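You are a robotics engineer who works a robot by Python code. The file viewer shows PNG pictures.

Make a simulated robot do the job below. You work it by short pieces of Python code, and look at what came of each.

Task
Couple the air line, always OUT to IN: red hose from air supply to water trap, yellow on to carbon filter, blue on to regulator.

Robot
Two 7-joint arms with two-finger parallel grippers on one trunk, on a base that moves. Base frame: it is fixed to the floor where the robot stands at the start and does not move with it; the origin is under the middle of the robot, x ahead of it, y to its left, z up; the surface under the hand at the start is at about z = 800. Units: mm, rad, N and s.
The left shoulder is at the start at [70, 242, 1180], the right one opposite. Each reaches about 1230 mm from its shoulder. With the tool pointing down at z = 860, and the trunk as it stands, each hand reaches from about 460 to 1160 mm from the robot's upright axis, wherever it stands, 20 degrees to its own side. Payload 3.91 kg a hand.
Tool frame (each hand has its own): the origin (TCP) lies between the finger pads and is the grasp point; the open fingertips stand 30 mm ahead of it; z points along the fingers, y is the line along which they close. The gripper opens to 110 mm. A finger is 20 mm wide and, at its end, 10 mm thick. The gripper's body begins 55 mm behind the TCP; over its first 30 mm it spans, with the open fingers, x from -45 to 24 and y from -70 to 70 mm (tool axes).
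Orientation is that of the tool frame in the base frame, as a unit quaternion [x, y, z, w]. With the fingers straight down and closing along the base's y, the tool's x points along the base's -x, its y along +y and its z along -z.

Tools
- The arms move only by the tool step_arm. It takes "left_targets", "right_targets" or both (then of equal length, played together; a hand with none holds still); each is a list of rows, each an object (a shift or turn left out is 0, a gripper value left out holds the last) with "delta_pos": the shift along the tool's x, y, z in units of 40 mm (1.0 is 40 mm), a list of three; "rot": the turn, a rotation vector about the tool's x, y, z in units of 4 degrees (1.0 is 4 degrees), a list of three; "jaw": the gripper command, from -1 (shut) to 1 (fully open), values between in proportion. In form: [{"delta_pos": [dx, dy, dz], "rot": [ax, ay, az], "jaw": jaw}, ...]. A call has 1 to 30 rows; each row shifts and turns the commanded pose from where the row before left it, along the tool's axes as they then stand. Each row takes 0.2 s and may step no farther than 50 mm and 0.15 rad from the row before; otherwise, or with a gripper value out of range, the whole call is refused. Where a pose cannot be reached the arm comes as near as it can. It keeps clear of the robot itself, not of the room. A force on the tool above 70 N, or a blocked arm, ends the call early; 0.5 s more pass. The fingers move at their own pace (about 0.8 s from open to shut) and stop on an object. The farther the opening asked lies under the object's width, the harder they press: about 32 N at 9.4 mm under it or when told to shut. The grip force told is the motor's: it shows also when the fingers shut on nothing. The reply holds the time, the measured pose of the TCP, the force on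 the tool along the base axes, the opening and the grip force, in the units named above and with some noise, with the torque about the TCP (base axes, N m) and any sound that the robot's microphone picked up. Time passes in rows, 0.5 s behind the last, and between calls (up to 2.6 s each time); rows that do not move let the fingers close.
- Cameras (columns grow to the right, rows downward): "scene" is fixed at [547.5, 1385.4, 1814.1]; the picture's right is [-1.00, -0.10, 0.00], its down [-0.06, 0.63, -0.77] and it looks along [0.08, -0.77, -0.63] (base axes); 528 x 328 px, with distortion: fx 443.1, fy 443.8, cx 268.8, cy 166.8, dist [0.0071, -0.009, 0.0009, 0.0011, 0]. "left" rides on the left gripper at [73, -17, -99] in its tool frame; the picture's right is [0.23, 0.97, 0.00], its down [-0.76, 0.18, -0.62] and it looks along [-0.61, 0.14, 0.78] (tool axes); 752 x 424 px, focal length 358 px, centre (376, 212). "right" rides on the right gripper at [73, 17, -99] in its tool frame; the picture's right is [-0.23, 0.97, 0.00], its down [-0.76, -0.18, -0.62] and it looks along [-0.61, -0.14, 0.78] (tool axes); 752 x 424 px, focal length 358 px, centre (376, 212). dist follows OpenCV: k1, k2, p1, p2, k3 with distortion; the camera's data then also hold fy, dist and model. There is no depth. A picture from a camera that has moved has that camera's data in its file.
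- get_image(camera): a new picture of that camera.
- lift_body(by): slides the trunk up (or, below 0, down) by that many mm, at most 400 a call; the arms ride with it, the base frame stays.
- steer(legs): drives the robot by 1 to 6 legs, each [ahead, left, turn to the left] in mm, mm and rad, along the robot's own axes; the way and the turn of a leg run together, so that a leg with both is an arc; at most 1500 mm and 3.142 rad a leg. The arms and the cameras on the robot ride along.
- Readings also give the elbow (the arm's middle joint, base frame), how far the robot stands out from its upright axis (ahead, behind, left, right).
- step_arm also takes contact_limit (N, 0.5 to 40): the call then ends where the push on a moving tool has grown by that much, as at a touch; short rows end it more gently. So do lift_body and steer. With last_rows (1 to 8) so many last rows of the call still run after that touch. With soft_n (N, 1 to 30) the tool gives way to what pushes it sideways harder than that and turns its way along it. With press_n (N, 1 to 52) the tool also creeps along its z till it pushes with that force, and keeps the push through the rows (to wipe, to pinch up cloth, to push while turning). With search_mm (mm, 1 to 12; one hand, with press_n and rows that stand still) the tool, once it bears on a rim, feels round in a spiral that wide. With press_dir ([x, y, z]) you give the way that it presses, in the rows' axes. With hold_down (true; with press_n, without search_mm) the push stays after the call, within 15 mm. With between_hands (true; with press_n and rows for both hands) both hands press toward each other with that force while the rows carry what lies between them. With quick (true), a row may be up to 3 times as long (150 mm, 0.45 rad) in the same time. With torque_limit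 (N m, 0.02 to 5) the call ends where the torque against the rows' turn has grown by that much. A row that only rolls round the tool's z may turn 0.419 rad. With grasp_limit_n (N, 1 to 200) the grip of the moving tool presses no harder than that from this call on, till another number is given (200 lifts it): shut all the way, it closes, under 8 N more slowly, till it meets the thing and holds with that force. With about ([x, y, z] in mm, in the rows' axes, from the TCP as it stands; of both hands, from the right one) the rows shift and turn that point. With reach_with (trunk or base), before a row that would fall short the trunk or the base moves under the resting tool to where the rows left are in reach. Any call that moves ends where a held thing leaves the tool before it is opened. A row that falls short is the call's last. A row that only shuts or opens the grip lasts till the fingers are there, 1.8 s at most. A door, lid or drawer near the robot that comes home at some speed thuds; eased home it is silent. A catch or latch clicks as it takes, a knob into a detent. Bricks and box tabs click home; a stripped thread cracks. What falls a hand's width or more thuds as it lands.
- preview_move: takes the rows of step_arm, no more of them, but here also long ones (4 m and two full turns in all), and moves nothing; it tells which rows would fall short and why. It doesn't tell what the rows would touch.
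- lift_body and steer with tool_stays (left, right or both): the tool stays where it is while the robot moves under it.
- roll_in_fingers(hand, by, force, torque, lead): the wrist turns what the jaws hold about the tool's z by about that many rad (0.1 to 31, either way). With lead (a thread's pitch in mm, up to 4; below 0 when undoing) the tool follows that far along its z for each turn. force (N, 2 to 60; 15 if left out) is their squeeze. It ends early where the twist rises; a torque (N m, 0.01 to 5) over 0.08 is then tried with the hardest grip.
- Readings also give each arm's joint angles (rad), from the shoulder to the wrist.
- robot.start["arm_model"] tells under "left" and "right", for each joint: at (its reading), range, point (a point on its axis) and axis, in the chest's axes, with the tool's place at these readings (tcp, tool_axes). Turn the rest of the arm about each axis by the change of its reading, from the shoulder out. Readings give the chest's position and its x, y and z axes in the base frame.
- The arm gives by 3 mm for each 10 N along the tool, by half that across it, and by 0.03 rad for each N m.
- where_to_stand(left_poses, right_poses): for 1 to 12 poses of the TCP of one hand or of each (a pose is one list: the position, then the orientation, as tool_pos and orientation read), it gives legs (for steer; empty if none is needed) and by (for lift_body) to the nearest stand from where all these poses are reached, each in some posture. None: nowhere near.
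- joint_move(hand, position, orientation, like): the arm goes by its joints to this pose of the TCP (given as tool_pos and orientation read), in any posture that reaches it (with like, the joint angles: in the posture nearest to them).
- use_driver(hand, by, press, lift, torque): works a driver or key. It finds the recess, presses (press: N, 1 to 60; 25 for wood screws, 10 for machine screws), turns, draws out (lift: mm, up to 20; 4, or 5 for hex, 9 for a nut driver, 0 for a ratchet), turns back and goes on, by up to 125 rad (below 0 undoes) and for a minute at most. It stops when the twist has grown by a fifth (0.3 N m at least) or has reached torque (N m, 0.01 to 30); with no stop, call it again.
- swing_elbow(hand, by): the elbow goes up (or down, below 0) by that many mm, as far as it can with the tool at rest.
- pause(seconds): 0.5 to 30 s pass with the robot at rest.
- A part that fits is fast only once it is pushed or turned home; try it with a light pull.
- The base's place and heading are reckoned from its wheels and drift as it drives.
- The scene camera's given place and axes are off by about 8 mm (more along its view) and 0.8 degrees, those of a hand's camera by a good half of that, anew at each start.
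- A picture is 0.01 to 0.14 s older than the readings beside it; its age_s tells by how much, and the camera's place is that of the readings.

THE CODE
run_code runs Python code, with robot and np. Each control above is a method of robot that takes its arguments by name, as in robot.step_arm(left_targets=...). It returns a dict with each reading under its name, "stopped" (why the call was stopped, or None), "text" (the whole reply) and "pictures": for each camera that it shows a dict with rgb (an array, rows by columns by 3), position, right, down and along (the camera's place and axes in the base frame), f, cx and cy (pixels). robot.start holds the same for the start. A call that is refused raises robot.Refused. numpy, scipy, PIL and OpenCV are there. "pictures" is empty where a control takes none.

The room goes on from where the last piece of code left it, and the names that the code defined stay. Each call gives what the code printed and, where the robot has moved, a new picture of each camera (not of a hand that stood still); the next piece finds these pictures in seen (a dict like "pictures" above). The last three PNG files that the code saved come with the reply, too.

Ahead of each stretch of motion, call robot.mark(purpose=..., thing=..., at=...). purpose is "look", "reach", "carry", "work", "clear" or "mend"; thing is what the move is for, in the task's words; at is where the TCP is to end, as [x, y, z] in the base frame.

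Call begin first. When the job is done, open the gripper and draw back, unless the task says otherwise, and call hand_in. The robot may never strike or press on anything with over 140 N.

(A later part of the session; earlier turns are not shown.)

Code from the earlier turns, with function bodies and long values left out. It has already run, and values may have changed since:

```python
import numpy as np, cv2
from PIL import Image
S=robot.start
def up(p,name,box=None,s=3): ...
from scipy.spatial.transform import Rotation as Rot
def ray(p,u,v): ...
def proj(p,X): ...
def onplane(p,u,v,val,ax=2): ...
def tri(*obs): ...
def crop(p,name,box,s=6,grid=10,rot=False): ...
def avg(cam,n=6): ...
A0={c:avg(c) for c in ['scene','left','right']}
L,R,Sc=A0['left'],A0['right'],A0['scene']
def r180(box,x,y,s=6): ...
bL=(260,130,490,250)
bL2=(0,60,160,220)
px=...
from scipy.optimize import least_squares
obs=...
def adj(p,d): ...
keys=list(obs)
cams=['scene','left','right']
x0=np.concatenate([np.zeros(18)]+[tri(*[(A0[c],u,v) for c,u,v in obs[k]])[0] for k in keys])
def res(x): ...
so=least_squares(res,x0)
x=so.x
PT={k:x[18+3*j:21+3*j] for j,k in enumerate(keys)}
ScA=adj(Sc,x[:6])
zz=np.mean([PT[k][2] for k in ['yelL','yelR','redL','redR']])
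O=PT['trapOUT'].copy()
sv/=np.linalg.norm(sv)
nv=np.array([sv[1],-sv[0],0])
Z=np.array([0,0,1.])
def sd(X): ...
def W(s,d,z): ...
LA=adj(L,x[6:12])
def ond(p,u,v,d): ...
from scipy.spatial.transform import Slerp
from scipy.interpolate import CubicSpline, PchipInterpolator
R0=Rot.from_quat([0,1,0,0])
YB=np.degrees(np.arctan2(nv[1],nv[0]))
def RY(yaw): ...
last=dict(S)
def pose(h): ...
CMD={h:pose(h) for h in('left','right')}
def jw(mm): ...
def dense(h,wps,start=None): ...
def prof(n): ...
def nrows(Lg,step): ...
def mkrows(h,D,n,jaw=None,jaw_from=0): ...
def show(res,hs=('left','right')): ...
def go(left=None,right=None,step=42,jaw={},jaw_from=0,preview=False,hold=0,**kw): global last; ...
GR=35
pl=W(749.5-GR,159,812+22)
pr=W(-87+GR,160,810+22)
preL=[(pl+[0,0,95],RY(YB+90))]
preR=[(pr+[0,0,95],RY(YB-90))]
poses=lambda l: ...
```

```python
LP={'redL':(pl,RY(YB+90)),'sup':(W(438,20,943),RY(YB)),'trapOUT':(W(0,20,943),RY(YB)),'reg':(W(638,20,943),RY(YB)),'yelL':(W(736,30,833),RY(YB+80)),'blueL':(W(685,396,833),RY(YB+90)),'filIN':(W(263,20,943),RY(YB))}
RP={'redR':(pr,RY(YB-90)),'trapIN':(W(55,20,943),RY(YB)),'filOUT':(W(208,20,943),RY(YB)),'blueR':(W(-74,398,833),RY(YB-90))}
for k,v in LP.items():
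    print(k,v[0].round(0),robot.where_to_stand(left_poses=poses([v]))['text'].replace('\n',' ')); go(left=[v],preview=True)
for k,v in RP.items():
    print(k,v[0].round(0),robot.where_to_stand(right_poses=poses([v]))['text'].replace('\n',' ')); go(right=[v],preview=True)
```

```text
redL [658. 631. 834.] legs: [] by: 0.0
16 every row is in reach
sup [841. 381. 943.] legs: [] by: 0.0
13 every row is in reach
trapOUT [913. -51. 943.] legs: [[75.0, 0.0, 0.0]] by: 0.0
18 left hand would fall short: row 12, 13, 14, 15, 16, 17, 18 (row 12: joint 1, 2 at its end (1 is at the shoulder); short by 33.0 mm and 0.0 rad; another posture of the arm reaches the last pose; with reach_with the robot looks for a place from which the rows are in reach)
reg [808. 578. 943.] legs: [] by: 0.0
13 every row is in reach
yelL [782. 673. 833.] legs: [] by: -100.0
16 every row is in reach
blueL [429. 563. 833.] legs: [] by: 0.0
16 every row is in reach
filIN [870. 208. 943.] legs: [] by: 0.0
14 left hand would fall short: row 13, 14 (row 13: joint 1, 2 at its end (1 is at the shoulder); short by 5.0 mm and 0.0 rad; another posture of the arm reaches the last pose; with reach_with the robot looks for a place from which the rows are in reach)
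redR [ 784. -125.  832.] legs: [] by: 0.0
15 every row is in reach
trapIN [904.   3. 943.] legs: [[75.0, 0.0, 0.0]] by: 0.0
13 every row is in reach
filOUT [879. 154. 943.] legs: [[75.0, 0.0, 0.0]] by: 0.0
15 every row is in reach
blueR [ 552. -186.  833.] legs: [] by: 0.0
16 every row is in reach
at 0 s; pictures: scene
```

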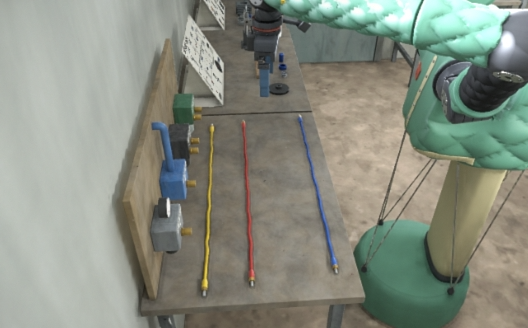

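```python
AM=S['arm_model']
def chest(res=None):
    res=res or last
    return np.array(res['chest position'],float),np.array(res['chest axes'],float).T
def fk(h,q,ch=None):
    m=AM[h]; Rm=np.eye(3); t=np.zeros(3); pts=[]
    for i in range(7):
        a=np.array(m['axis'][i]);a=a/np.linalg.norm(a); p=np.array(m['point'][i])
        pts.append(Rm@p+t)
        Ri=Rot.from_rotvec(a*(q[i]-m['at'][i])).as_matrix()
        t=Rm@(p-Ri@p)+t; Rm=Rm@Ri
    cp,cR=ch or chest()
    return cp+cR@(Rm@np.array(m['tcp'])+t), cR@Rm@np.array(m['tool_axes']).T, [cp+cR@p for p in pts]
for h in AM:
    a=fk(h,S[h+'_joint angles']); print(a[0].round(1),a[1].round(3).tolist(),a[2][3].round(0))
def ik(h,P,Rr,q0,ez=None,ch=None):
    rg=np.array(AM[h]['range'])
    def f(q):
        p,Rm,pts=fk(h,q,ch)
        r=list(p-P)+list(300*Rot.from_matrix(Rm@Rr.as_matrix().T).as_rotvec())
        if ez is not None: r.append(.1*(pts[3][2]-ez))
        return np.array(r+list(.3*(q-q0)))
    s=least_squares(f,np.clip(q0,rg[:,0]+1e-3,rg[:,1]-1e-3),bounds=(rg[:,0],rg[:,1]))
    return s.x,np.linalg.norm(s.fun[:6]),fk(h,s.x,ch)[2][3]
LP['pre']=preL[0]
for k,v in LP.items():
    for ez in (1100,1200,1300):
        best=None
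        for q0 in ([1.3,.6,-1.2,1.4,-1.2,1.6,0],[1.3,.6,1.2,1.4,1.2,1.6,0],[1.3,.6,-1.2,1.4,1.9,-1.6,0],[1.3,.6,-1.2,1.4,1.9,-1.6,2]):
            q,e,el=ik('left',*v,np.array(q0,float),ez)
            if e<1: print(k,ez,q.round(2),el.round(0))
```

```text
[ 626.9  432.  1334.2] [[-1.0, -0.001, 0.007], [-0.001, 1.0, 0.0], [-0.007, 0.0, -1.0]] [ 178.  656. 1514.]
[ 719.9 -113.4 1366.8] [[-1.0, 0.002, 0.008], [0.002, 1.0, 0.0], [-0.008, 0.0, -1.0]] [ 515. -512. 1332.]
redL 1100 [ 0.81  1.37 -0.99  1.76 -1.74  1.43 -1.05] [ 183.  767. 1100.]
redL 1100 [ 0.81  1.37 -0.99  1.76  1.4  -1.43  2.09] [ 183.  767. 1100.]
redL 1100 [ 0.81  1.37 -0.99  1.76  1.4  -1.43  2.09] [ 183.  767. 1100.]
redL 1200 [ 1.87  1.36 -2.22  1.76 -1.58  1.21 -1.03] [ 210.  766. 1200.]
redL 1200 [ 1.87  1.36 -2.22  1.76  1.57 -1.21  2.11] [ 210.  766. 1200.]
redL 1200 [ 1.87  1.36 -2.22  1.76  1.57 -1.21  2.11] [ 210.  766. 1200.]
redL 1300 [ 2.14  1.29 -2.57  1.76 -1.5   1.11 -1.04] [ 227.  758. 1244.]
redL 1300 [ 2.14  1.29 -2.57  1.76  1.64 -1.11  2.11] [ 227.  758. 1244.]
redL 1300 [ 2.14  1.29 -2.57  1.76  1.64 -1.11  2.11] [ 227.  758. 1244.]
sup 1100 [ 1.32  0.91 -1.29  1.58 -1.72  1.65 -2.34] [ 420.  649. 1100.]
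sup 1100 [ 1.32  0.91 -1.29  1.58  1.42 -1.65  0.81] [ 420.  649. 1100.]
sup 1100 [ 1.32  0.91 -1.29  1.58  1.42 -1.65  0.81] [ 420.  649. 1100.]
sup 1200 [ 1.65  0.92 -1.77  1.58 -1.53  1.43 -2.32] [ 425.  652. 1200.]
sup 1200 [ 1.65  0.92 -1.77  1.58  1.62 -1.43  0.82] [ 425.  652. 1200.]
sup 1200 [ 1.65  0.92 -1.77  1.58  1.62 -1.43  0.82] [ 425.  652. 1200.]
sup 1300 [ 1.95  0.83 -2.22  1.58 -1.31  1.21 -2.36] [ 436.  624. 1300.]
sup 1300 [ 1.95  0.83 -2.22  1.58  1.83 -1.21  0.78] [ 436.  624. 1300.]
sup 1300 [ 1.95  0.83 -2.22  1.58  1.83 -1.21  0.78] [ 436.  624. 1300.]
trapOUT 1100 [ 1.41  0.24 -1.39  1.22 -1.77  1.65 -2.02] [ 598.  336. 1100.]
trapOUT 1100 [ 1.41  0.24 -1.39  1.22  1.37 -1.65  1.13] [ 598.  336. 1100.]
trapOUT 1100 [ 1.41  0.24 -1.39  1.22  1.37 -1.65  1.13] [ 598.  336. 1100.]
trapOUT 1200 [ 1.62  0.24 -1.75  1.22 -1.47  1.43 -2.01] [ 603.  336. 1200.]
trapOUT 1200 [ 1.62  0.24 -1.75  1.22  1.68 -1.43  1.14] [ 603.  336. 1200.]
trapOUT 1200 [ 1.62  0.24 -1.75  1.22  1.67 -1.43  1.14] [ 603.  336. 1200.]
trapOUT 1300 [ 1.83  0.16 -2.13  1.22 -1.12  1.2  -2.07] [ 595.  298. 1300.]
trapOUT 1300 [ 1.83  0.16 -2.13  1.22  2.02 -1.2   1.07] [ 595.  298. 1300.]
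trapOUT 1300 [ 1.83  0.16 -2.13  1.22  2.02 -1.2   1.07] [ 595.  298. 1300.]
reg 1100 [ 1.21  1.11 -1.16  1.5  -1.73  1.65 -2.63] [ 327.  713. 1100.]
reg 1100 [ 1.41 -0.28  1.43  1.5   1.73  1.65  2.11] [ 593.  127. 1100.]
reg 1100 [ 1.21  1.11 -1.16  1.5   1.41 -1.65  0.51] [ 327.  713. 1100.]
reg 1100 [ 1.21  1.11 -1.16  1.5   1.41 -1.65  0.51] [ 327.  713. 1100.]
reg 1200 [ 1.68  1.13 -1.81  1.5  -1.51  1.43 -2.62] [ 332.  717. 1200.]
reg 1200 [ 1.62 -0.28  1.73  1.5   1.51  1.43  2.1 ] [ 599.  128. 1200.]
reg 1200 [ 1.68  1.13 -1.81  1.5   1.63 -1.43  0.52] [ 332.  717. 1200.]
reg 1200 [ 1.68  1.13 -1.81  1.5   1.63 -1.43  0.52] [ 332.  717. 1200.]
reg 1300 [ 2.06  1.02 -2.4   1.5  -1.27  1.21 -2.66] [ 350.  691. 1300.]
reg 1300 [ 1.83 -0.22  2.02  1.5   1.27  1.21  2.14] [ 592.  159. 1300.]
reg 1300 [ 2.06  1.02 -2.4   1.5   1.87 -1.21  0.48] [ 350.  691. 1300.]
reg 1300 [ 2.06  1.02 -2.4   1.5   1.87 -1.21  0.48] [ 350.  691. 1300.]
yelL 1100 [ 1.19  1.19 -1.34  1.39 -1.69  1.42 -1.39] [ 291.  731. 1100.]
yelL 1100 [ 1.19  1.19 -1.34  1.39  1.45 -1.42  1.75] [ 291.  731. 1100.]
yelL 1100 [ 1.19  1.19 -1.34  1.39  1.45 -1.42  1.75] [ 291.  731. 1100.]
yelL 1200 [ 1.73  1.16 -2.11  1.39 -1.43  1.2  -1.39] [ 317.  725. 1200.]
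yelL 1200 [ 1.73  1.16 -2.11  1.39  1.71 -1.2   1.75] [ 317.  725. 1200.]
yelL 1200 [ 1.73  1.16 -2.11  1.39  1.71 -1.2   1.75] [ 317.  725. 1200.]
yelL 1300 [ 2.    1.04 -2.57  1.39 -1.2   1.02 -1.44] [ 349.  698. 1273.]
yelL 1300 [ 2.    1.04 -2.57  1.39  1.94 -1.02  1.7 ] [ 349.  698. 1273.]
yelL 1300 [ 2.    1.04 -2.57  1.39  1.94 -1.02  1.7 ] [ 349.  698. 1273.]
blueL 1100 [ 2.08  1.84 -2.36  2.27 -1.86  1.44 -0.9 ] [ -19.  772. 1100.]
blueL 1100 [ 1.43 -0.35  1.81  2.27  1.86  1.44  2.92] [ 584.   93. 1100.]
blueL 1100 [ 2.08  1.84 -2.36  2.27  1.28 -1.44  2.25] [ -19.  772. 1100.]
blueL 1100 [ 2.08  1.84 -2.36  2.27  1.28 -1.44  2.25] [ -19.  772. 1100.]
blueL 1200 [ 1.2   1.75 -1.6   2.27 -1.79  1.22 -0.84] [  16.  782. 1200.]
blueL 1200 [ 1.64 -0.28  1.99  2.27  1.79  1.22  2.86] [ 599.  126. 1200.]
blueL 1200 [ 1.2   1.75 -1.6   2.27  1.35 -1.22  2.3 ] [  16.  782. 1200.]
blueL 1200 [ 1.2   1.75 -1.6   2.27  1.35 -1.22  2.3 ] [  16.  782. 1200.]
blueL 1300 [ 0.23  1.84 -0.78  2.27 -1.72  0.99 -0.79] [  69.  772. 1300.]
blueL 1300 [ 1.83 -0.17  2.16  2.27  1.72  0.99  2.81] [ 594.  180. 1300.]
blueL 1300 [ 0.23  1.84 -0.78  2.27  1.42 -0.99  2.35] [  69.  772. 1300.]
blueL 1300 [ 0.23  1.84 -0.78  2.27  1.42 -0.99  2.35] [  69.  772. 1300.]
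filIN 1100 [ 1.37  0.67 -1.36  1.53 -1.73  1.65 -2.14] [ 508.  552. 1100.]
filIN 1100 [ 1.37  0.67 -1.36  1.53  1.41 -1.65  1.  ] [ 508.  552. 1100.]
filIN 1100 [ 1.37  0.67 -1.36  1.53  1.41 -1.65  1.  ] [ 508.  552. 1100.]
filIN 1200 [ 1.63  0.68 -1.75  1.53 -1.52  1.43 -2.13] [ 513.  554. 1200.]
filIN 1200 [ 1.63  0.68 -1.75  1.53  1.62 -1.43  1.01] [ 513.  554. 1200.]
filIN 1200 [ 1.63  0.68 -1.75  1.53  1.62 -1.43  1.01] [ 513.  554. 1200.]
filIN 1300 [ 1.87  0.6  -2.13  1.53 -1.29  1.21 -2.17] [ 518.  523. 1300.]
filIN 1300 [ 1.87  0.6  -2.13  1.53  1.85 -1.21  0.97] [ 518.  523. 1300.]
filIN 1300 [ 1.87  0.6  -2.13  1.53  1.85 -1.21  0.97] [ 518.  523. 1300.]
pre 1100 [ 0.72  1.37 -0.72  1.79 -1.71  1.62 -1.05] [ 177.  768. 1100.]
pre 1100 [ 0.72  1.37 -0.72  1.79  1.43 -1.62  2.09] [ 177.  768. 1100.]
pre 1100 [ 0.72  1.37 -0.72  1.79  1.43 -1.62  2.09] [ 177.  768. 1100.]
pre 1200 [ 1.88  1.42 -2.04  1.79 -1.56  1.41 -1.04] [ 185.  772. 1200.]
pre 1200 [ 1.88  1.42 -2.04  1.79  1.58 -1.41  2.1 ] [ 185.  772. 1200.]
pre 1200 [ 1.88  1.42 -2.04  1.79  1.58 -1.41  2.1 ] [ 185.  772. 1200.]
pre 1300 [ 2.32  1.34 -2.57  1.79 -1.47  1.29 -1.05] [ 196.  765. 1255.]
pre 1300 [ 2.32  1.34 -2.57  1.79  1.67 -1.29  2.1 ] [ 196.  765. 1255.]
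pre 1300 [ 2.32  1.34 -2.57  1.79  1.67 -1.29  2.1 ] [ 196.  765. 1255.]
at 0 s; pictures: none, as the robot has not moved
```

```python
q1,e,el=ik('left',*preL[0],np.array([1.3,1.38,-1.4,1.78,1.5,-1.5,2.1]),1145); print(q1.round(2),e,el)
qs=np.array(S['left_joint angles'])
for t in np.linspace(0,1,9):
    p,Rm,pts=fk('left',qs+t*(q1-qs)); print(round(t,2),sd(p).round(0),Rm[:,2].round(2),pts[3].round(0))
```

```text
[ 1.15  1.42 -1.21  1.79  1.5  -1.52  2.1 ] 0.00020217166355990666 [ 178.98683945  772.81545794 1145.04124342]
0.0 [ 524.  223. 1334.] [ 0.01  0.   -1.  ] [ 178.  656. 1514.]
0.12 [ 631.  227. 1316.] [ 0.05  0.   -1.  ] [ 120.  694. 1477.]
0.25 [ 718.  238. 1276.] [ 0.08 -0.01 -1.  ] [  77.  725. 1427.]
0.38 [ 781.  246. 1219.] [ 0.08 -0.03 -1.  ] [  51.  751. 1370.]
0.5 [ 814.  246. 1151.] [ 0.07 -0.06 -1.  ] [  44.  769. 1309.]
0.62 [ 820.  236. 1081.] [ 0.06 -0.08 -1.  ] [  56.  780. 1251.]
0.75 [ 801.  216. 1017.] [ 0.03 -0.08 -1.  ] [  85.  784. 1202.]
0.88 [763. 190. 965.] [ 0.01 -0.06 -1.  ] [ 127.  782. 1165.]
1.0 [714. 159. 929.] [ 0.  0. -1.] [ 179.  773. 1145.]
at 0 s; pictures: none, as the robot has not moved
```

```python
def mark(purpose,thing,at): robot.mark(purpose=purpose,thing=thing,at=[float(round(a,1)) for a in at])
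mark('reach','red hose',preL[0][0])
last=robot.joint_move(hand='left',position=[float(a) for a in preL[0][0]],orientation=[float(a) for a in preL[0][1].as_quat()],like=[float(a) for a in q1])
CMD['left']=preL[0]; show(last); print(last['left_joint angles'])
mark('reach','red hose',preR[0][0])
go(right=preR,jaw={'right':jw(46)})
print(last['right_joint angles'],last['chest position'],last['robot x, y, heading'])
```

```text
t 6.5 stopped: None
left pos [658.1 630.8 929.1] sdz [714.5 159.1 929.1] rpy [ 0.2 -0.  99.3] F [-0.5, 0.2, -0.3] T [-0.01, -0.02, -0.02] open 109.8 grip 0.0 cmd-meas [ 0.1  0.  -0.1]
right pos [ 730.8 -111.9 1358.5] sdz [ -30.   209.8 1358.5] rpy [-0.1  0.1  0.1] F [0.8, -0.7, -0.1] T [-0.04, 0.02, -0.03] open 110.1 grip 0.0 cmd-meas [ 0.4 -0.1  0.3]
[1.086, 1.436, -1.136, 1.82, 1.492, -1.536, 2.105]
t 10.2 stopped: None
right pos [ 783.7 -124.8  928.5] sdz [-51.5 159.8 928.5] rpy [ -0.1   0.2 -80.5] F [-0.8, -0.9, -0.1] T [0.01, -0.03, 0.04] open 45.7 grip 0.0 cmd-meas [-0.1 -0.6 -1.5]
  > right joints allow a turn about the tool's z of: [3.665, -2.269]
[1.642, 0.672, -1.763, 1.775, -1.548, 1.407, -0.641] [10.9, 3.0, 1176.3] [1.2, -0.3, 0.003]
at 10 s; pictures: scene, right, left
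```

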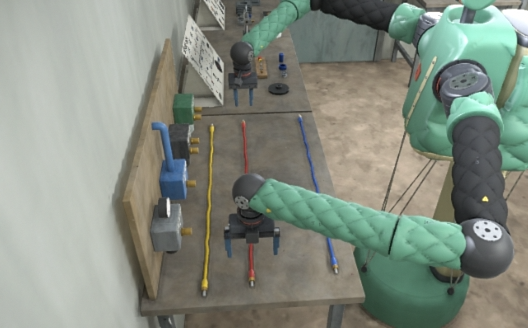

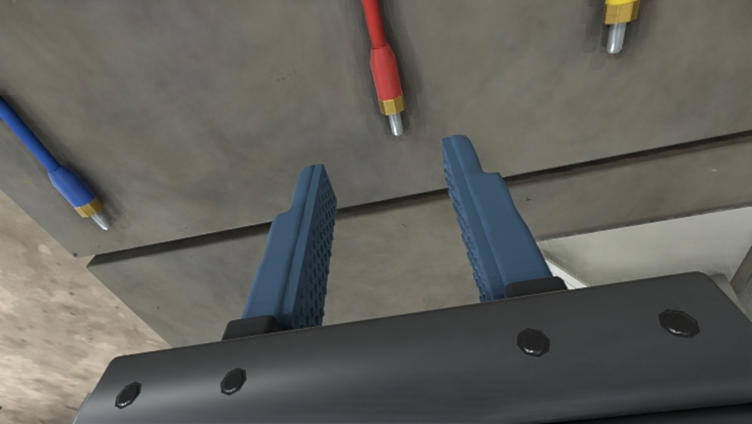

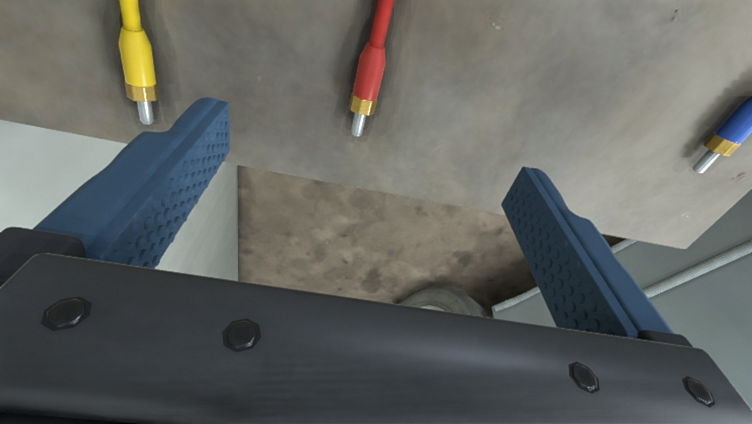

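```python
V={'S0':('scene',A0['scene']),'L0':('left',A0['left']),'R0':('right',A0['right'])}
V['L1']=('left',avg('left',4)); V['R1']=('right',avg('right',4)); V['S1']=('scene',avg('scene',4))
def multi(p,name,boxes,s=8,grid=10):
    ims=[]
    for b in boxes:
        crop(p,'_t.png',b,s,grid); ims.append(Image.open('_t.png').copy())
    im=Image.new('RGB',(sum(i.width+6 for i in ims),max(i.height for i in ims)))
    x0=0
    for i in ims: im.paste(i,(x0,0)); x0+=i.width+6
    im.save(name)
    import os; os.remove('_t.png')
multi(V['L1'][1],'a.png',[(110,15,170,135),(340,30,400,145),(685,90,752,185)])
multi(V['R1'][1],'b.png',[(40,155,120,240),(360,30,415,145),(595,0,645,65)])
```

```text
at 10 s; pictures: a.png, b.png
```

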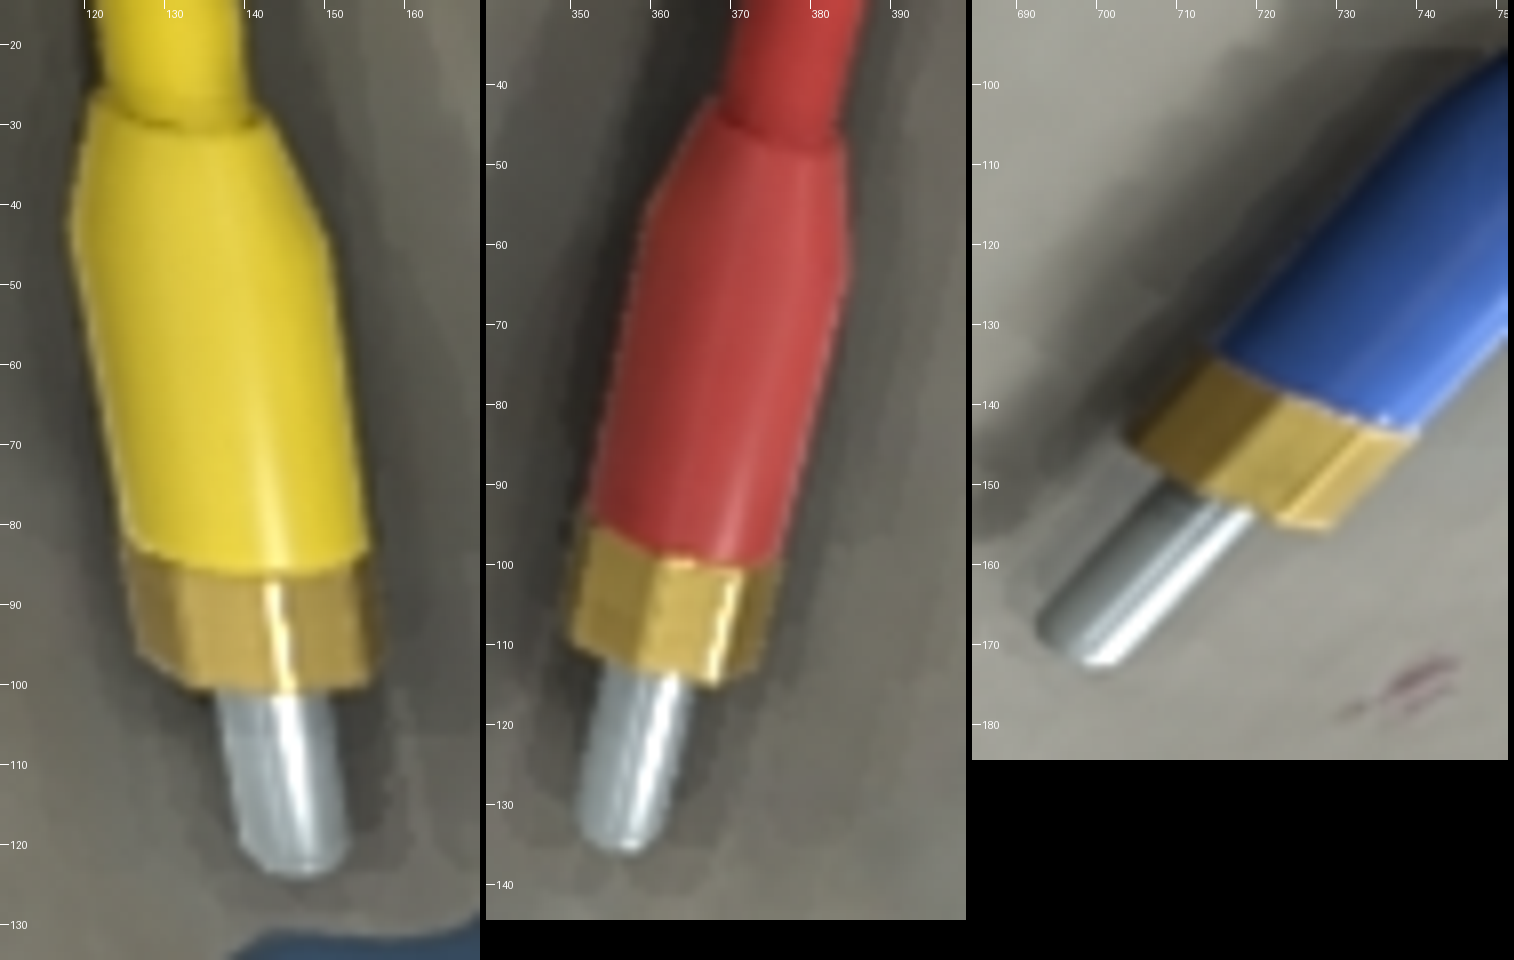

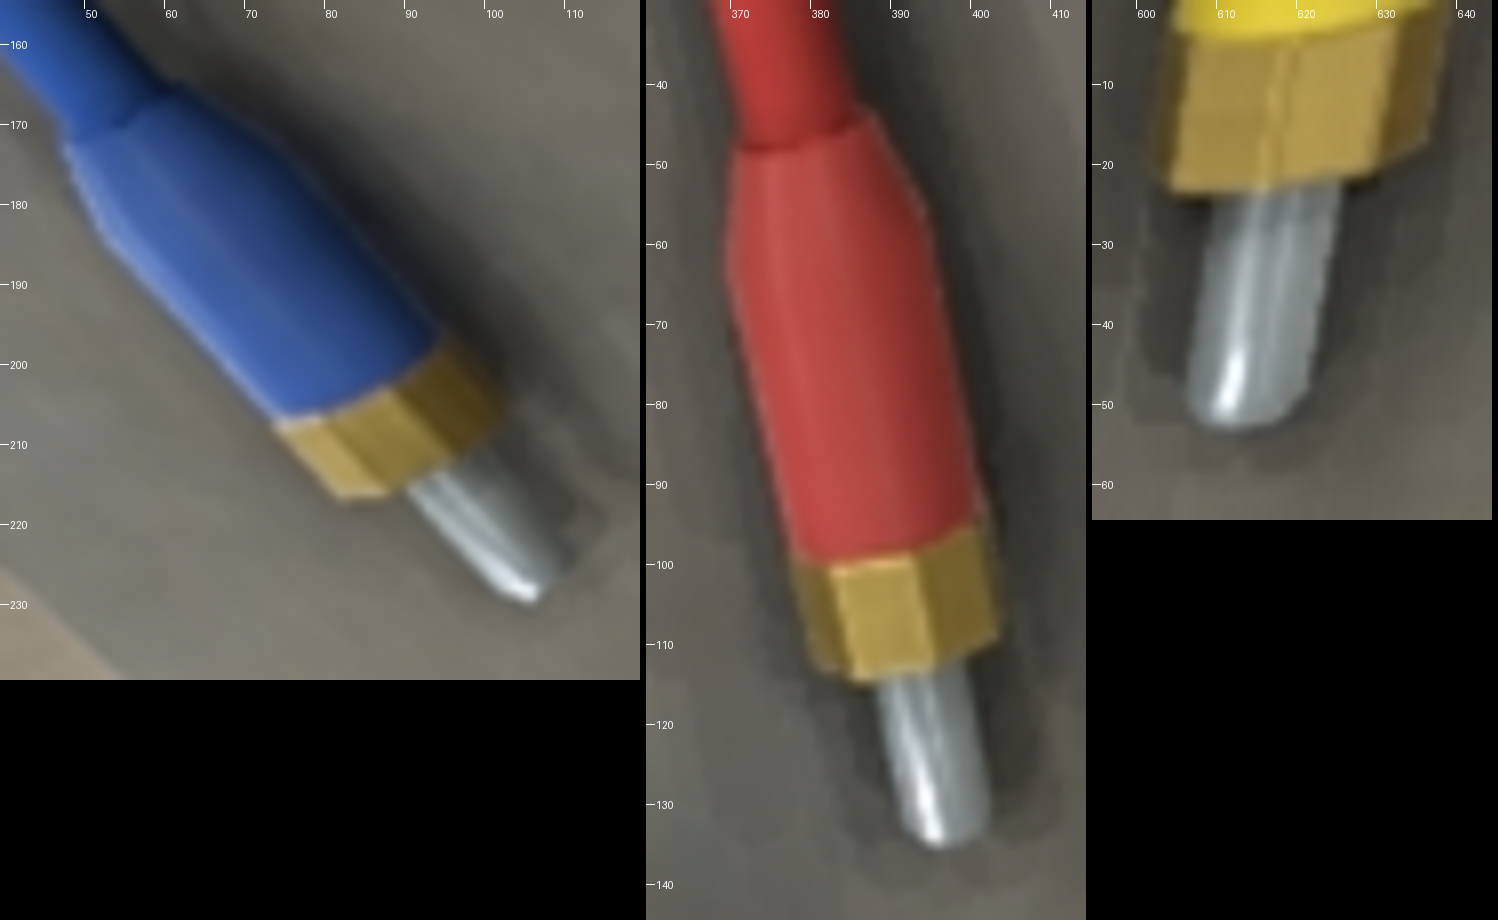

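```python
mp={'scene':'S0','left':'L0','right':'R0'}
OB={k:[(mp[c],u,v) for c,u,v in o] for k,o in obs.items()}
OB['yelL']+=[('L1',146.3,122)]; OB['redL']+=[('L1',356.3,134.2)]; OB['bluL']=[('L1',697.3,170),('S0',336,272.3)]
OB['yelR']+=[('R1',613.7,51)]; OB['redR']+=[('R1',397.3,133.3)]; OB['bluR']=[('R1',107,227),('S0',299.3,113.7)]
OB['yelLb']=[('L0',475.7,115),('L1',131.7,27)]; OB['redLb']=[('L0',482.5,37.5),('L1',375.8,43.8)]
OB['redRb']=[('R0',389.5,23.5),('R1',378.5,45.2)]; OB['yelRb']=[('R0',426.5,91.3),('L0',*r180(bL2,610,787))]
def corr(p,d):
    q=dict(p); B=np.array([p['right'],p['down'],p['along']],float).T
    q['position']=np.array(p['position'])+B@d[:3]
    B2=B@Rot.from_rotvec(d[3:6]).as_matrix()
    q['right'],q['down'],q['along']=B2.T
    return q
CAL={c:np.zeros(6) for c in cams}
SOCK=['trapOUT','trapIN','filOUT','filIN','sup','reg']
EXTRA=[]
def BA(verbose=True):
    global PT,CAL,ZP
    keys=list(OB); vs=[v for v in V if any(v==o[0] for k in keys for o in OB[k])]
    x0=np.concatenate([np.concatenate([CAL[c] for c in cams]),[811,920],np.zeros(6*len(vs))]+[tri(*[(corr(V[c][1],CAL[V[c][0]]),u,v) for c,u,v in OB[k]])[0] for k in keys])
    o=20+6*len(vs)
    def res(x,det=False):
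        cal={c:x[6*i:6*i+6] for i,c in enumerate(cams)}
        C={v:corr(V[v][1],cal[V[v][0]]+x[20+6*i:26+6*i]) for i,v in enumerate(vs)}
        r=[]
        for j,k in enumerate(keys):
            X=x[o+3*j:o+3+3*j]
            for c,u,v in OB[k]:
                e=proj(C[c],X)-[u,v]; r+=list(e/0.7)
                if det and np.abs(e).max()>1.2: print('  resid',k,c,e.round(1))
            if k[:3] in('yel','red','blu'): r.append((X[2]-x[18])/.7)
            if k in SOCK: r.append((X[2]-x[19])/1.)
        for i,c in enumerate(cams):
            s=1 if c=='scene' else .55
            r+=list(cal[c][:3]/(5*s))+list(cal[c][3:]/(0.008*s))
        for i,v in enumerate(vs):
            r+=list(x[20+6*i:23+6*i]/.4)+list(x[23+6*i:26+6*i]/.0012)
        D={k:x[o+3*j:o+3+3*j] for j,k in enumerate(keys)}
        for f in EXTRA: r+=list(f(cal,D,x))
        return np.array(r)
    so=least_squares(res,x0,x_scale='jac'); x=so.x; res(x,verbose)
    cov=np.linalg.inv(so.jac.T@so.jac); sg=np.sqrt(np.diag(cov))
    CAL={c:x[6*i:6*i+6] for i,c in enumerate(cams)}; ZP=x[18]
    PT={k:x[o+3*j:o+3+3*j] for j,k in enumerate(keys)}
    if verbose:
        print('cost',round(so.cost,1),'plug z',x[18].round(1),'+-',sg[18].round(1),'sock z',x[19].round(1))
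        for c in cams: print(c,CAL[c][:3].round(1),CAL[c][3:].round(4))
        for j,k in enumerate(keys): print(k,PT[k].round(1),sd(PT[k]).round(1),sg[o+3*j:o+3+3*j].round(1))
def CV(v): return corr(V[v][1],CAL[V[v][0]])
BA()
```

```text
cost 9.3 plug z 815.1 +- 2.5 sock z 923.6
scene [ 1.   3.7 -6.6] [0.009  0.0061 0.0033]
left [-0.1  1.3  4.2] [-0.0046  0.0027 -0.0032]
right [-1.8  2.8 -0.4] [-0.0017  0.0008  0.0007]
trapIN [928.4   8.7 923.6] [ 56.4  -5.  923.6] [1.5 1.6 2.6]
trapOUT [937.3 -46.3 923.8] [ 7.000e-01 -4.700e+00  9.238e+02] [1.5 1.6 2.6]
filIN [893.4 213.8 923.5] [264.4  -4.2 923.5] [1.7 2.  2.6]
filOUT [902.8 159.3 923.6] [209.1  -4.5 923.6] [1.7 1.9 2.6]
sup [864.7 385.8 923.7] [438.8  -4.3 923.7] [1.6 1.4 2.7]
reg [831.6 582.4 923.7] [638.2  -4.1 923.7] [1.6 1.4 2.6]
yelR [ 916.8 -114.2  814.9] [-62.9  26.7 814.9] [1.5 1.4 2.5]
yelL [780.2 708.9 815.1] [771.4  25.9 815.1] [1.4 1.4 2.5]
redL [656.5 666.3 815.3] [749.8 154.8 815.3] [1.2 1.2 2.5]
redR [ 794.  -156.9  814.9] [-84.8 154.9 814.9] [1.3 1.5 2.5]
bluL [430.  601.7 815.1] [723.3 388.9 815.1] [2.1 1.1 2.5]
bluR [ 562.9 -222.8  815. ] [-111.7  393.7  815. ] [2.4 2.4 2.5]
yelLb [787.9 653.8 815.1] [715.8  27.3 815.1] [1.4 1.2 2.6]
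redLb [665.6 612.  815. ] [694.7 154.8 815. ] [1.2 1.  2.5]
redRb [ 785.  -102.5  815.1] [-29.7 154.8 815.1] [1.3 1.3 2.6]
yelRb [908.4 -59.  815.1] [ -7.2  26.  815.1] [1.6 1.6 2.5]
at 10 s; pictures: none, as the robot has not moved
```

```python
def graspxy(tip,back,g=GR):
    a=tip-back; a[2]=0; a/=np.linalg.norm(a); return tip-g*a, np.degrees(np.arctan2(a[1],a[0]))
gl,yl=graspxy(PT['redL'],PT['redLb']); gr,yr=graspxy(PT['redR'],PT['redRb']); print(gl,yl,gr,yr)
mark('reach','red hose',[gl[0],gl[1],838])
go(left=[([gl[0],gl[1],846],RY(yl))],right=[([gr[0],gr[1],846],RY(yr))],step=20,jaw={'left':jw(40),'right':jw(40)})
V['L2']=('left',avg('left',3)); V['R2']=('right',avg('right',3))
crop(V['L2'][1],'a.png',(290,80,470,280),6); crop(V['R2'][1],'b.png',(290,80,470,280),6)
```

```text
[662.29258569 631.78688975 815.25019719] 99.47801464226873 [ 788.31959447 -122.33179786  814.88226588] -80.59156104569831
t 11.8 stopped: None
left pos [661.8 630.2 844.1] sdz [713.3 155.6 844.1] rpy [-0.1  0.1 99.2] F [-0.4, -0.3, 0.8] T [-0.01, -0.01, 0.0] open 40.4 grip 0.0 cmd-meas [0.5 1.6 1.9]
right pos [ 785.8 -121.9  847.5] sdz [-49.  157.2 847.5] rpy [ -0.1   0.1 -80.5] F [0.4, 0.0, -0.1] T [-0.03, 0.01, 0.0] open 39.7 grip 0.0 cmd-meas [ 2.5 -0.4 -1.5]
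  > left joints allow a turn about the tool's z of: [5.061, -0.873]
  > right joints allow a turn about the tool's z of: [3.665, -2.269]
at 12 s; pictures: scene, right, left, a.png, b.png
```

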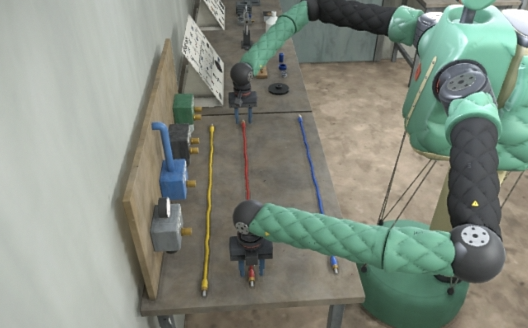

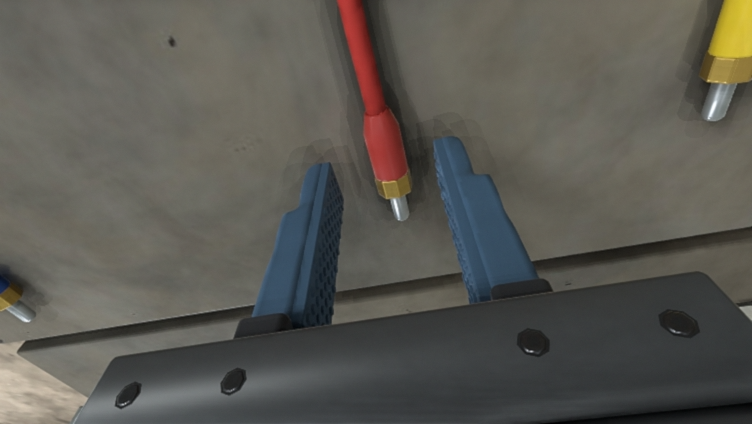

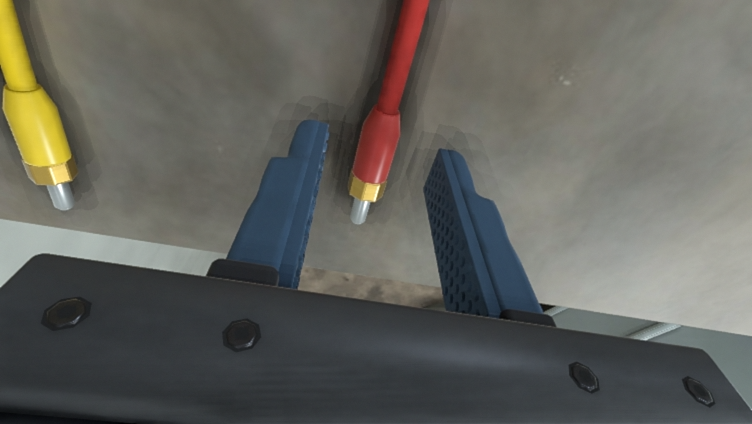

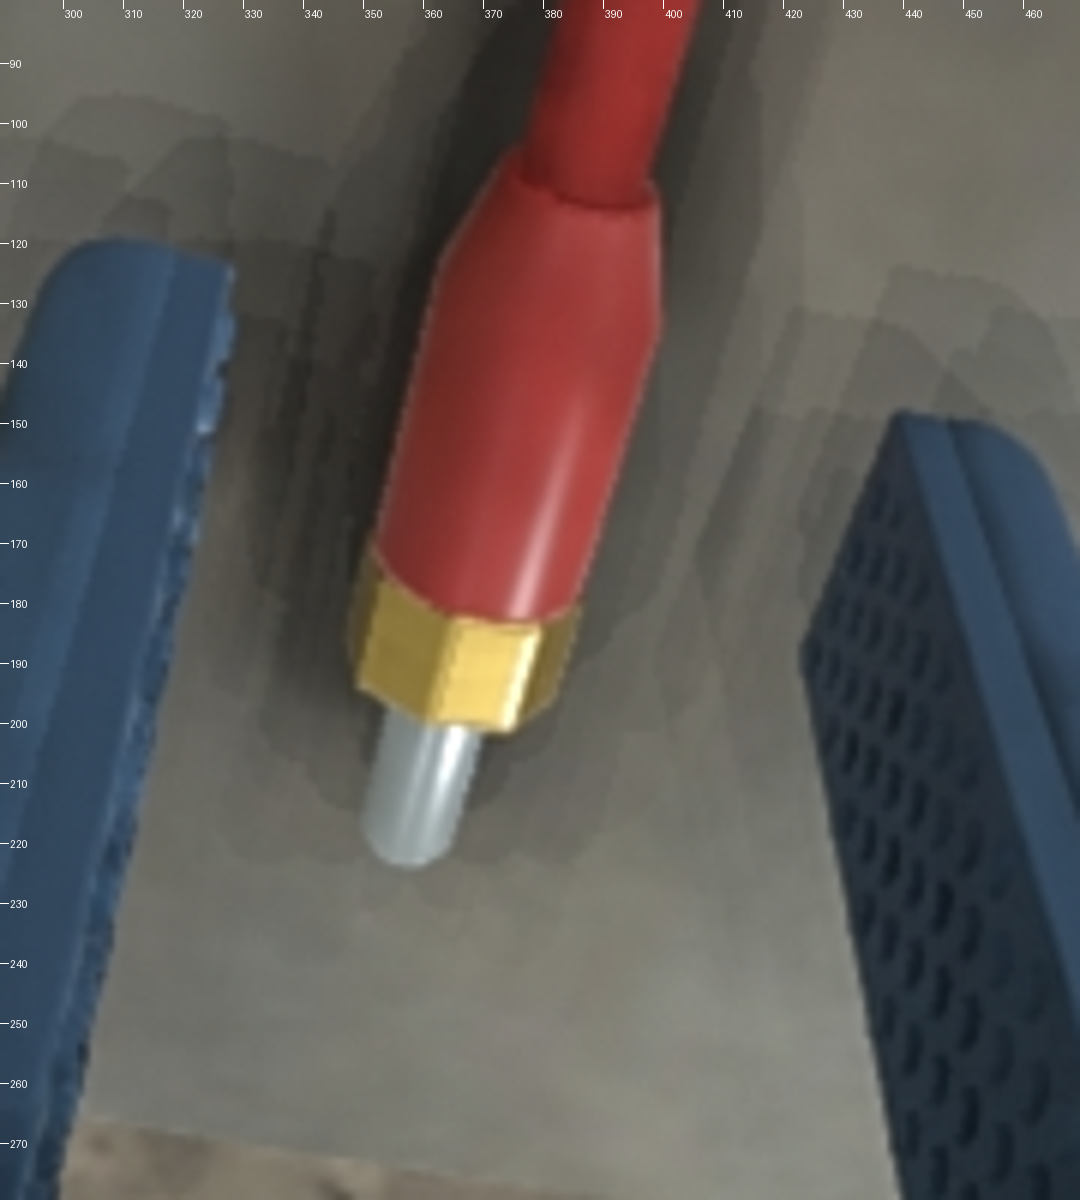

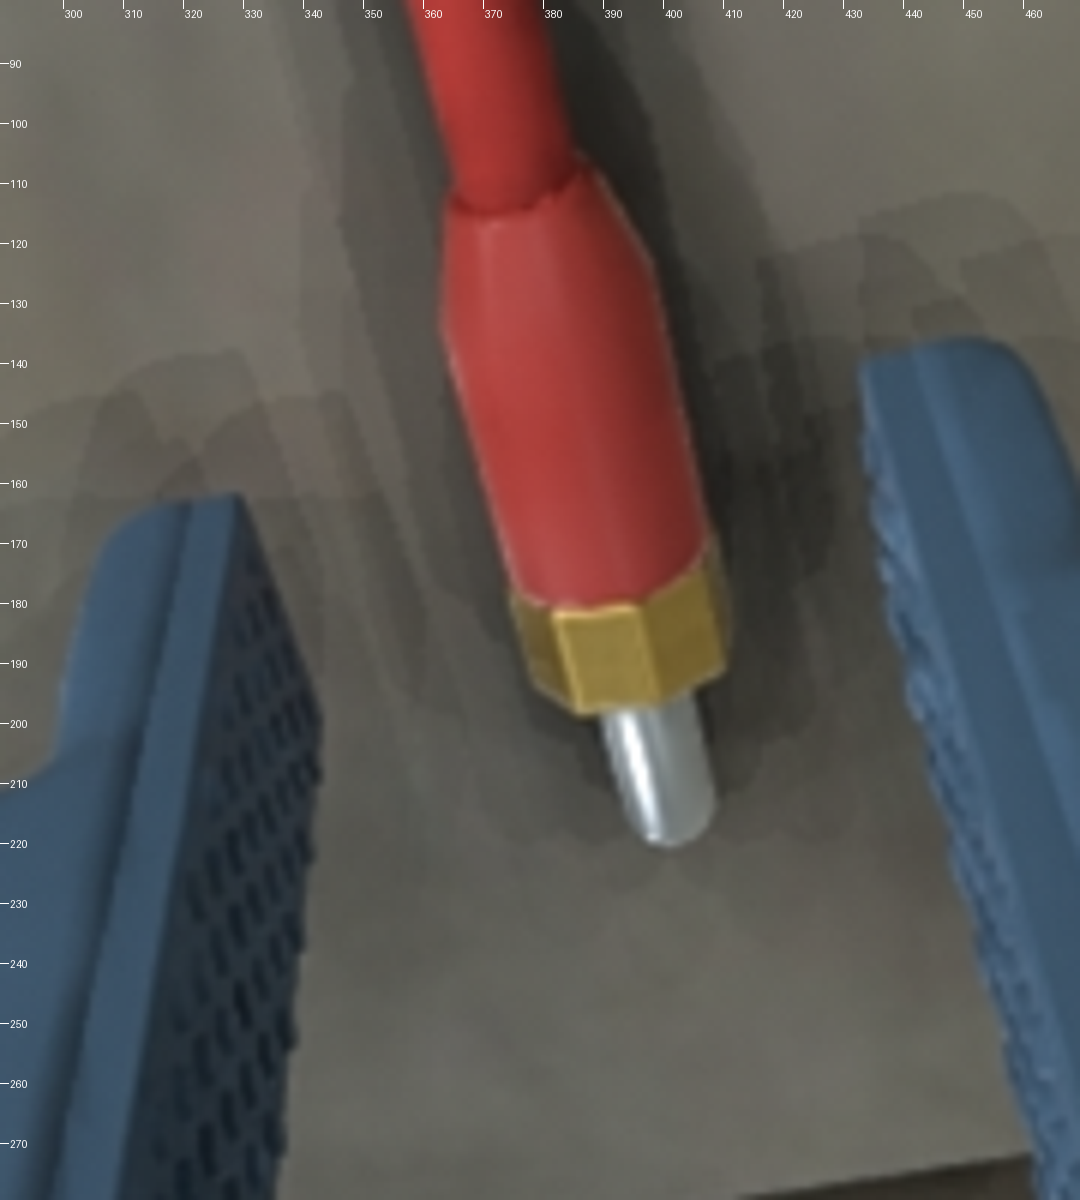

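```python
def snap(cam,n=3):
    global last
    rs=[robot.get_image(camera=cam) for i in range(n)]
    ps=[q['pictures'][cam] for q in rs]
    p=dict(ps[-1]); p['rgb']=np.mean([np.asarray(q['rgb'],float) for q in ps],0)
    for k in ['position','right','down','along']: p[k]=np.mean([q[k] for q in ps],0)
    if cam!='scene' and cam+'_tool_pos' in rs[-1]:
        p['tp']=np.mean([q[cam+'_tool_pos'] for q in rs],0); p['tr']=Rot.from_quat([q[cam+'_orientation'] for q in rs]).mean()
    return p,rs
p,rs=snap('left',3); print(rs[0]['text']); print([r['pictures']['left']['position'] for r in rs])
def intool(p,tp,tr):
    q=dict(p); q['position']=tr.inv().apply(np.array(p['position'])-tp)
    for k in ['right','down','along']: q[k]=tr.inv().apply(np.array(p[k]))
    return q
for h,v in(('left','L2'),('right','R2')):
    q=intool(V[v][1],*pose(h)); print(h,[q[k].round(3) for k in['position','right','down','along']])
    q=intool(S['pictures'][h],np.array(S[h+'_tool_pos']),Rot.from_quat(S[h+'_orientation'])); print(h,[q[k].round(3) for k in['position','right','down','along']])
multi(V['L1'][1],'a.png',[(200,85,245,165),(490,155,550,220)],10)
multi(V['R0'][1],'b.png',[(225,170,280,230),(515,105,570,175)],10)
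```

```text
taken
[array([690.3, 561.5, 942.8]), array([690.3, 561.5, 942.8]), array([690.3, 561.5, 942.8])]
left [array([ 72.536, -17.221, -98.567]), array([0.227, 0.974, 0.   ]), array([-0.762,  0.178, -0.623]), array([-0.607,  0.141,  0.782])]
left [array([ 73.1, -17.9, -96.6]), array([ 0.229,  0.974, -0.   ]), array([-0.761,  0.179, -0.623]), array([-0.607,  0.143,  0.782])]
right [array([ 75.173,  18.096, -98.709]), array([-0.229,  0.973,  0.001]), array([-0.761, -0.178, -0.624]), array([-0.607, -0.144,  0.781])]
right [array([ 72.261,  19.346, -99.439]), array([-0.229,  0.973, -0.   ]), array([-0.763, -0.179, -0.622]), array([-0.605, -0.142,  0.783])]
at 12 s; pictures: a.png, b.png
```

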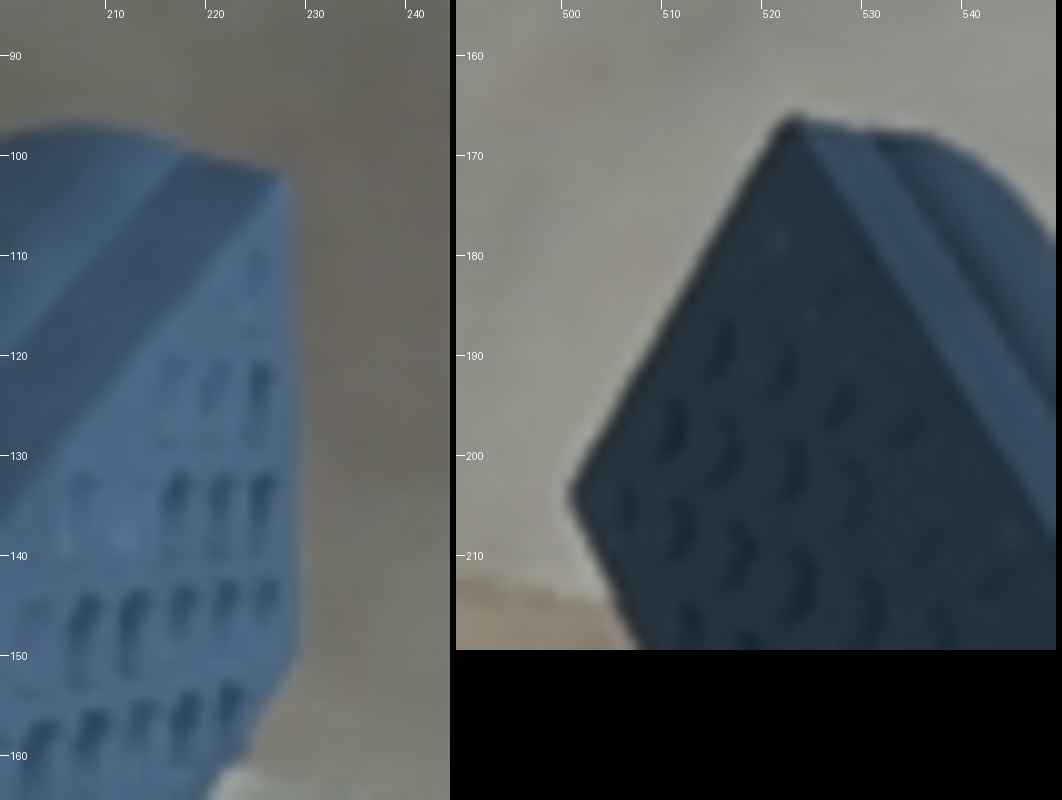

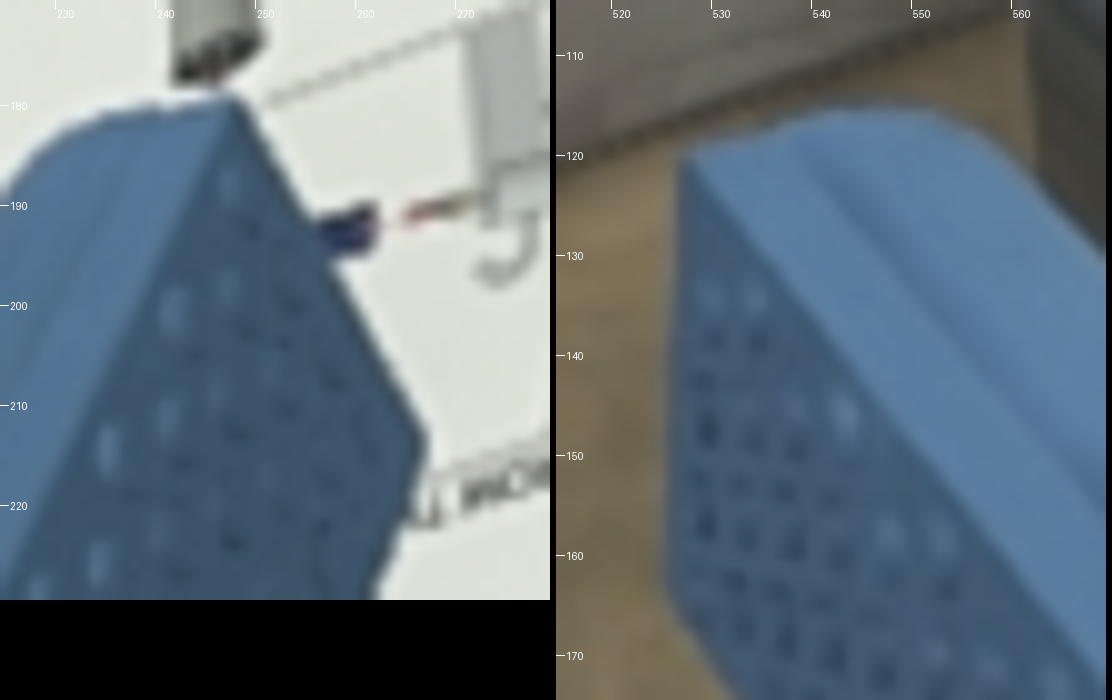

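```python
def nomcam(h):
    sg=1 if h=='left' else -1
    r=np.array([sg*.2286,.9735,0]); a=np.array([-.6068,sg*.1425,.782]); a-=r*(a@r); r/=np.linalg.norm(r); a/=np.linalg.norm(a)
    return {'position':np.array([73,-17.*sg,-99]),'right':r,'down':np.cross(a,r),'along':a,'f':357.8,'cx':376.,'cy':212.}
NC={h:nomcam(h) for h in('left','right')}
FO={'left':[((10,-54.9,30),(228.3,101.8)),((-10,-54.9,30),(229.5,150)),((10,54.9,30),(523,165.7)),((-10,54.9,30),(500.5,204)),((10,20.1,30),(438.5,147.8)),((-10,20.1,30),(422.7,188.5)),((10,-20.1,30),(328.3,123.5))],
'right':[((10,-55,30),(248,178.8)),((-10,-55,30),(267.3,213.5)),((10,55,30),(526.7,119.8)),((-10,55,30),(525.2,164)),((10,-19.9,30),(329,161.6)),((-10,-19.9,30),(342.8,199)),((10,19.9,30),(432.5,139.5))]}
for h in FO:
    c=corr(NC[h],CAL[h]); print(h,[(proj(c,X)-u).round(1).tolist() for X,u in FO[h]])
def fing(cal,D,x):
    r=[]
    for h in FO:
        c=corr(NC[h],cal[h])
        for X,u in FO[h]: r+=list((proj(c,X)-u)/1.2)
    return r
OB['redL']+=[('L2',357.8,219)]; OB['redLb']+=[('L2',387.7,107)]; OB['redR']+=[('R2',400.8,215.7)]; OB['redRb']+=[('R2',375.2,109)]
OB['yelL']+=[('L2',63,205)]; OB['yelR']+=[('R2',712,116.5)]
import inspect
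BA()
EXTRA[:]=[fing]; BA()
for h in FO:
    c=corr(NC[h],CAL[h]); print(h,[(proj(c,X)-u).round(1).tolist() for X,u in FO[h]])
```

```text
left [[5.2, -4.2], [4.5, -4.2], [-10.7, -6.4], [-9.3, -6.2], [-7.6, -6.5], [-7.2, -6.0], [0.8, -4.7]]
right [[-1.2, -20.7], [-0.7, -17.7], [-9.2, -20.6], [-8.3, -18.2], [-2.2, -20.9], [-1.7, -18.1], [-8.0, -20.0]]
cost 11.3 plug z 814.4 +- 2.2 sock z 923.0
scene [ 1.   3.6 -7.4] [0.0086 0.0061 0.0034]
left [-0.6  2.   4.5] [-0.0032  0.0034 -0.0027]
right [-1.9  2.9  0.2] [-0.0007  0.0007  0.0008]
trapIN [928.5   8.6 923. ] [ 56.2  -5.  923. ] [1.4 1.5 2.4]
trapOUT [937.4 -46.4 923.1] [ 5.000e-01 -4.800e+00  9.231e+02] [1.5 1.6 2.4]
filIN [893.5 213.7 922.9] [264.3  -4.3 922.9] [1.7 1.9 2.5]
filOUT [902.9 159.2 923. ] [209.   -4.6 923. ] [1.7 1.8 2.5]
sup [864.9 385.7 923.1] [438.7  -4.5 923.1] [1.6 1.4 2.5]
reg [831.9 582.5 923.1] [638.2  -4.3 923.1] [1.6 1.4 2.5]
yelR [ 916.9 -114.3  814.3] [-63.1  26.7 814.3] [1.4 1.3 2.2]
yelL [780.5 709.2 814.5] [771.6  25.5 814.5] [1.4 1.2 2.2]
redL [656.5 666.5 814.4] [749.9 154.8 814.4] [1.2 1.1 2.2]
redR [ 793.9 -157.   814.2] [-84.9 155.1 814.2] [1.3 1.4 2.2]
bluL [429.3 601.8 814.5] [723.6 389.6 814.5] [1.8 1.1 2.3]
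bluR [ 562.8 -222.9  814.3] [-111.8  393.8  814.3] [2.  2.2 2.3]
yelLb [788.2 654.1 814.4] [716.1  27.  814.4] [1.3 1.1 2.3]
redLb [665.5 612.2 814.4] [694.9 154.9 814.4] [1.2 0.9 2.3]
redRb [ 785.  -102.7  814.4] [-29.8 154.8 814.4] [1.3 1.3 2.3]
yelRb [908.4 -59.2 814.5] [ -7.3  26.  814.5] [1.6 1.6 2.3]
cost 37.7 plug z 805.9 +- 1.0 sock z 915.1
scene [ 0.8  4.7 -6.6] [0.0043 0.0065 0.0034]
left [-2.  -1.7 11.7] [-0.0017  0.0066 -0.0011]
right [-4.4 -6.1  3.7] [-0.0046  0.0066  0.0044]
trapIN [927.6  11.7 915.1] [ 59.5  -4.7 915.1] [1.2 1.1 1.5]
trapOUT [936.6 -43.2 915. ] [  3.8  -4.5 915. ] [1.2 1.2 1.5]
filIN [892.5 218.  915.2] [268.7  -4.1 915.2] [1.5 1.4 1.6]
filOUT [901.9 163.1 915.1] [213.   -4.3 915.1] [1.5 1.4 1.6]
sup [865.1 386.9 915.1] [439.8  -4.8 915.1] [1.4 1.1 1.6]
reg [832.3 583.5 915.1] [639.2  -4.9 915.1] [1.3 1.2 1.6]
yelR [ 916.6 -110.4  806.1] [-59.2  26.3 806.1] [0.9 0.7 1.1]
yelL [780.6 710.8 805.9] [773.2  25.1 805.9] [0.7 1.  1. ]
redL [656.7 668.3 806. ] [751.7 154.4 806. ] [0.5 0.8 1.1]
redR [ 792.8 -153.3  805.6] [-81.1 155.5 805.6] [0.5 0.8 1.1]
bluL [428.2 603.5 806. ] [725.4 390.4 806. ] [1.6 0.8 1.1]
bluR [ 562.3 -218.6  805.8] [-107.5  393.6  805.8] [1.6 1.5 1.1]
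yelLb [788.4 655.8 806. ] [717.7  26.5 806. ] [0.8 0.8 1.2]
redLb [665.7 613.9 806. ] [696.6 154.4 806. ] [0.4 0.5 1.2]
redRb [783.9 -98.6 805.8] [-25.7 155.3 805.8] [0.4 0.6 1.2]
yelRb [907.8 -55.8 806.1] [ -3.9  26.  806.1] [1.2 1.2 1.2]
left [[0.4, -1.0], [0.1, 1.6], [0.0, -0.6], [-0.5, 1.1], [-0.9, -1.3], [-1.8, 1.0], [1.9, -0.5]]
right [[-0.8, -1.1], [0.2, 1.3], [-0.1, -1.2], [-0.1, 0.7], [0.8, -1.3], [1.4, 0.9], [-1.8, -0.6]]
at 12 s; pictures: none, as the robot has not moved
```

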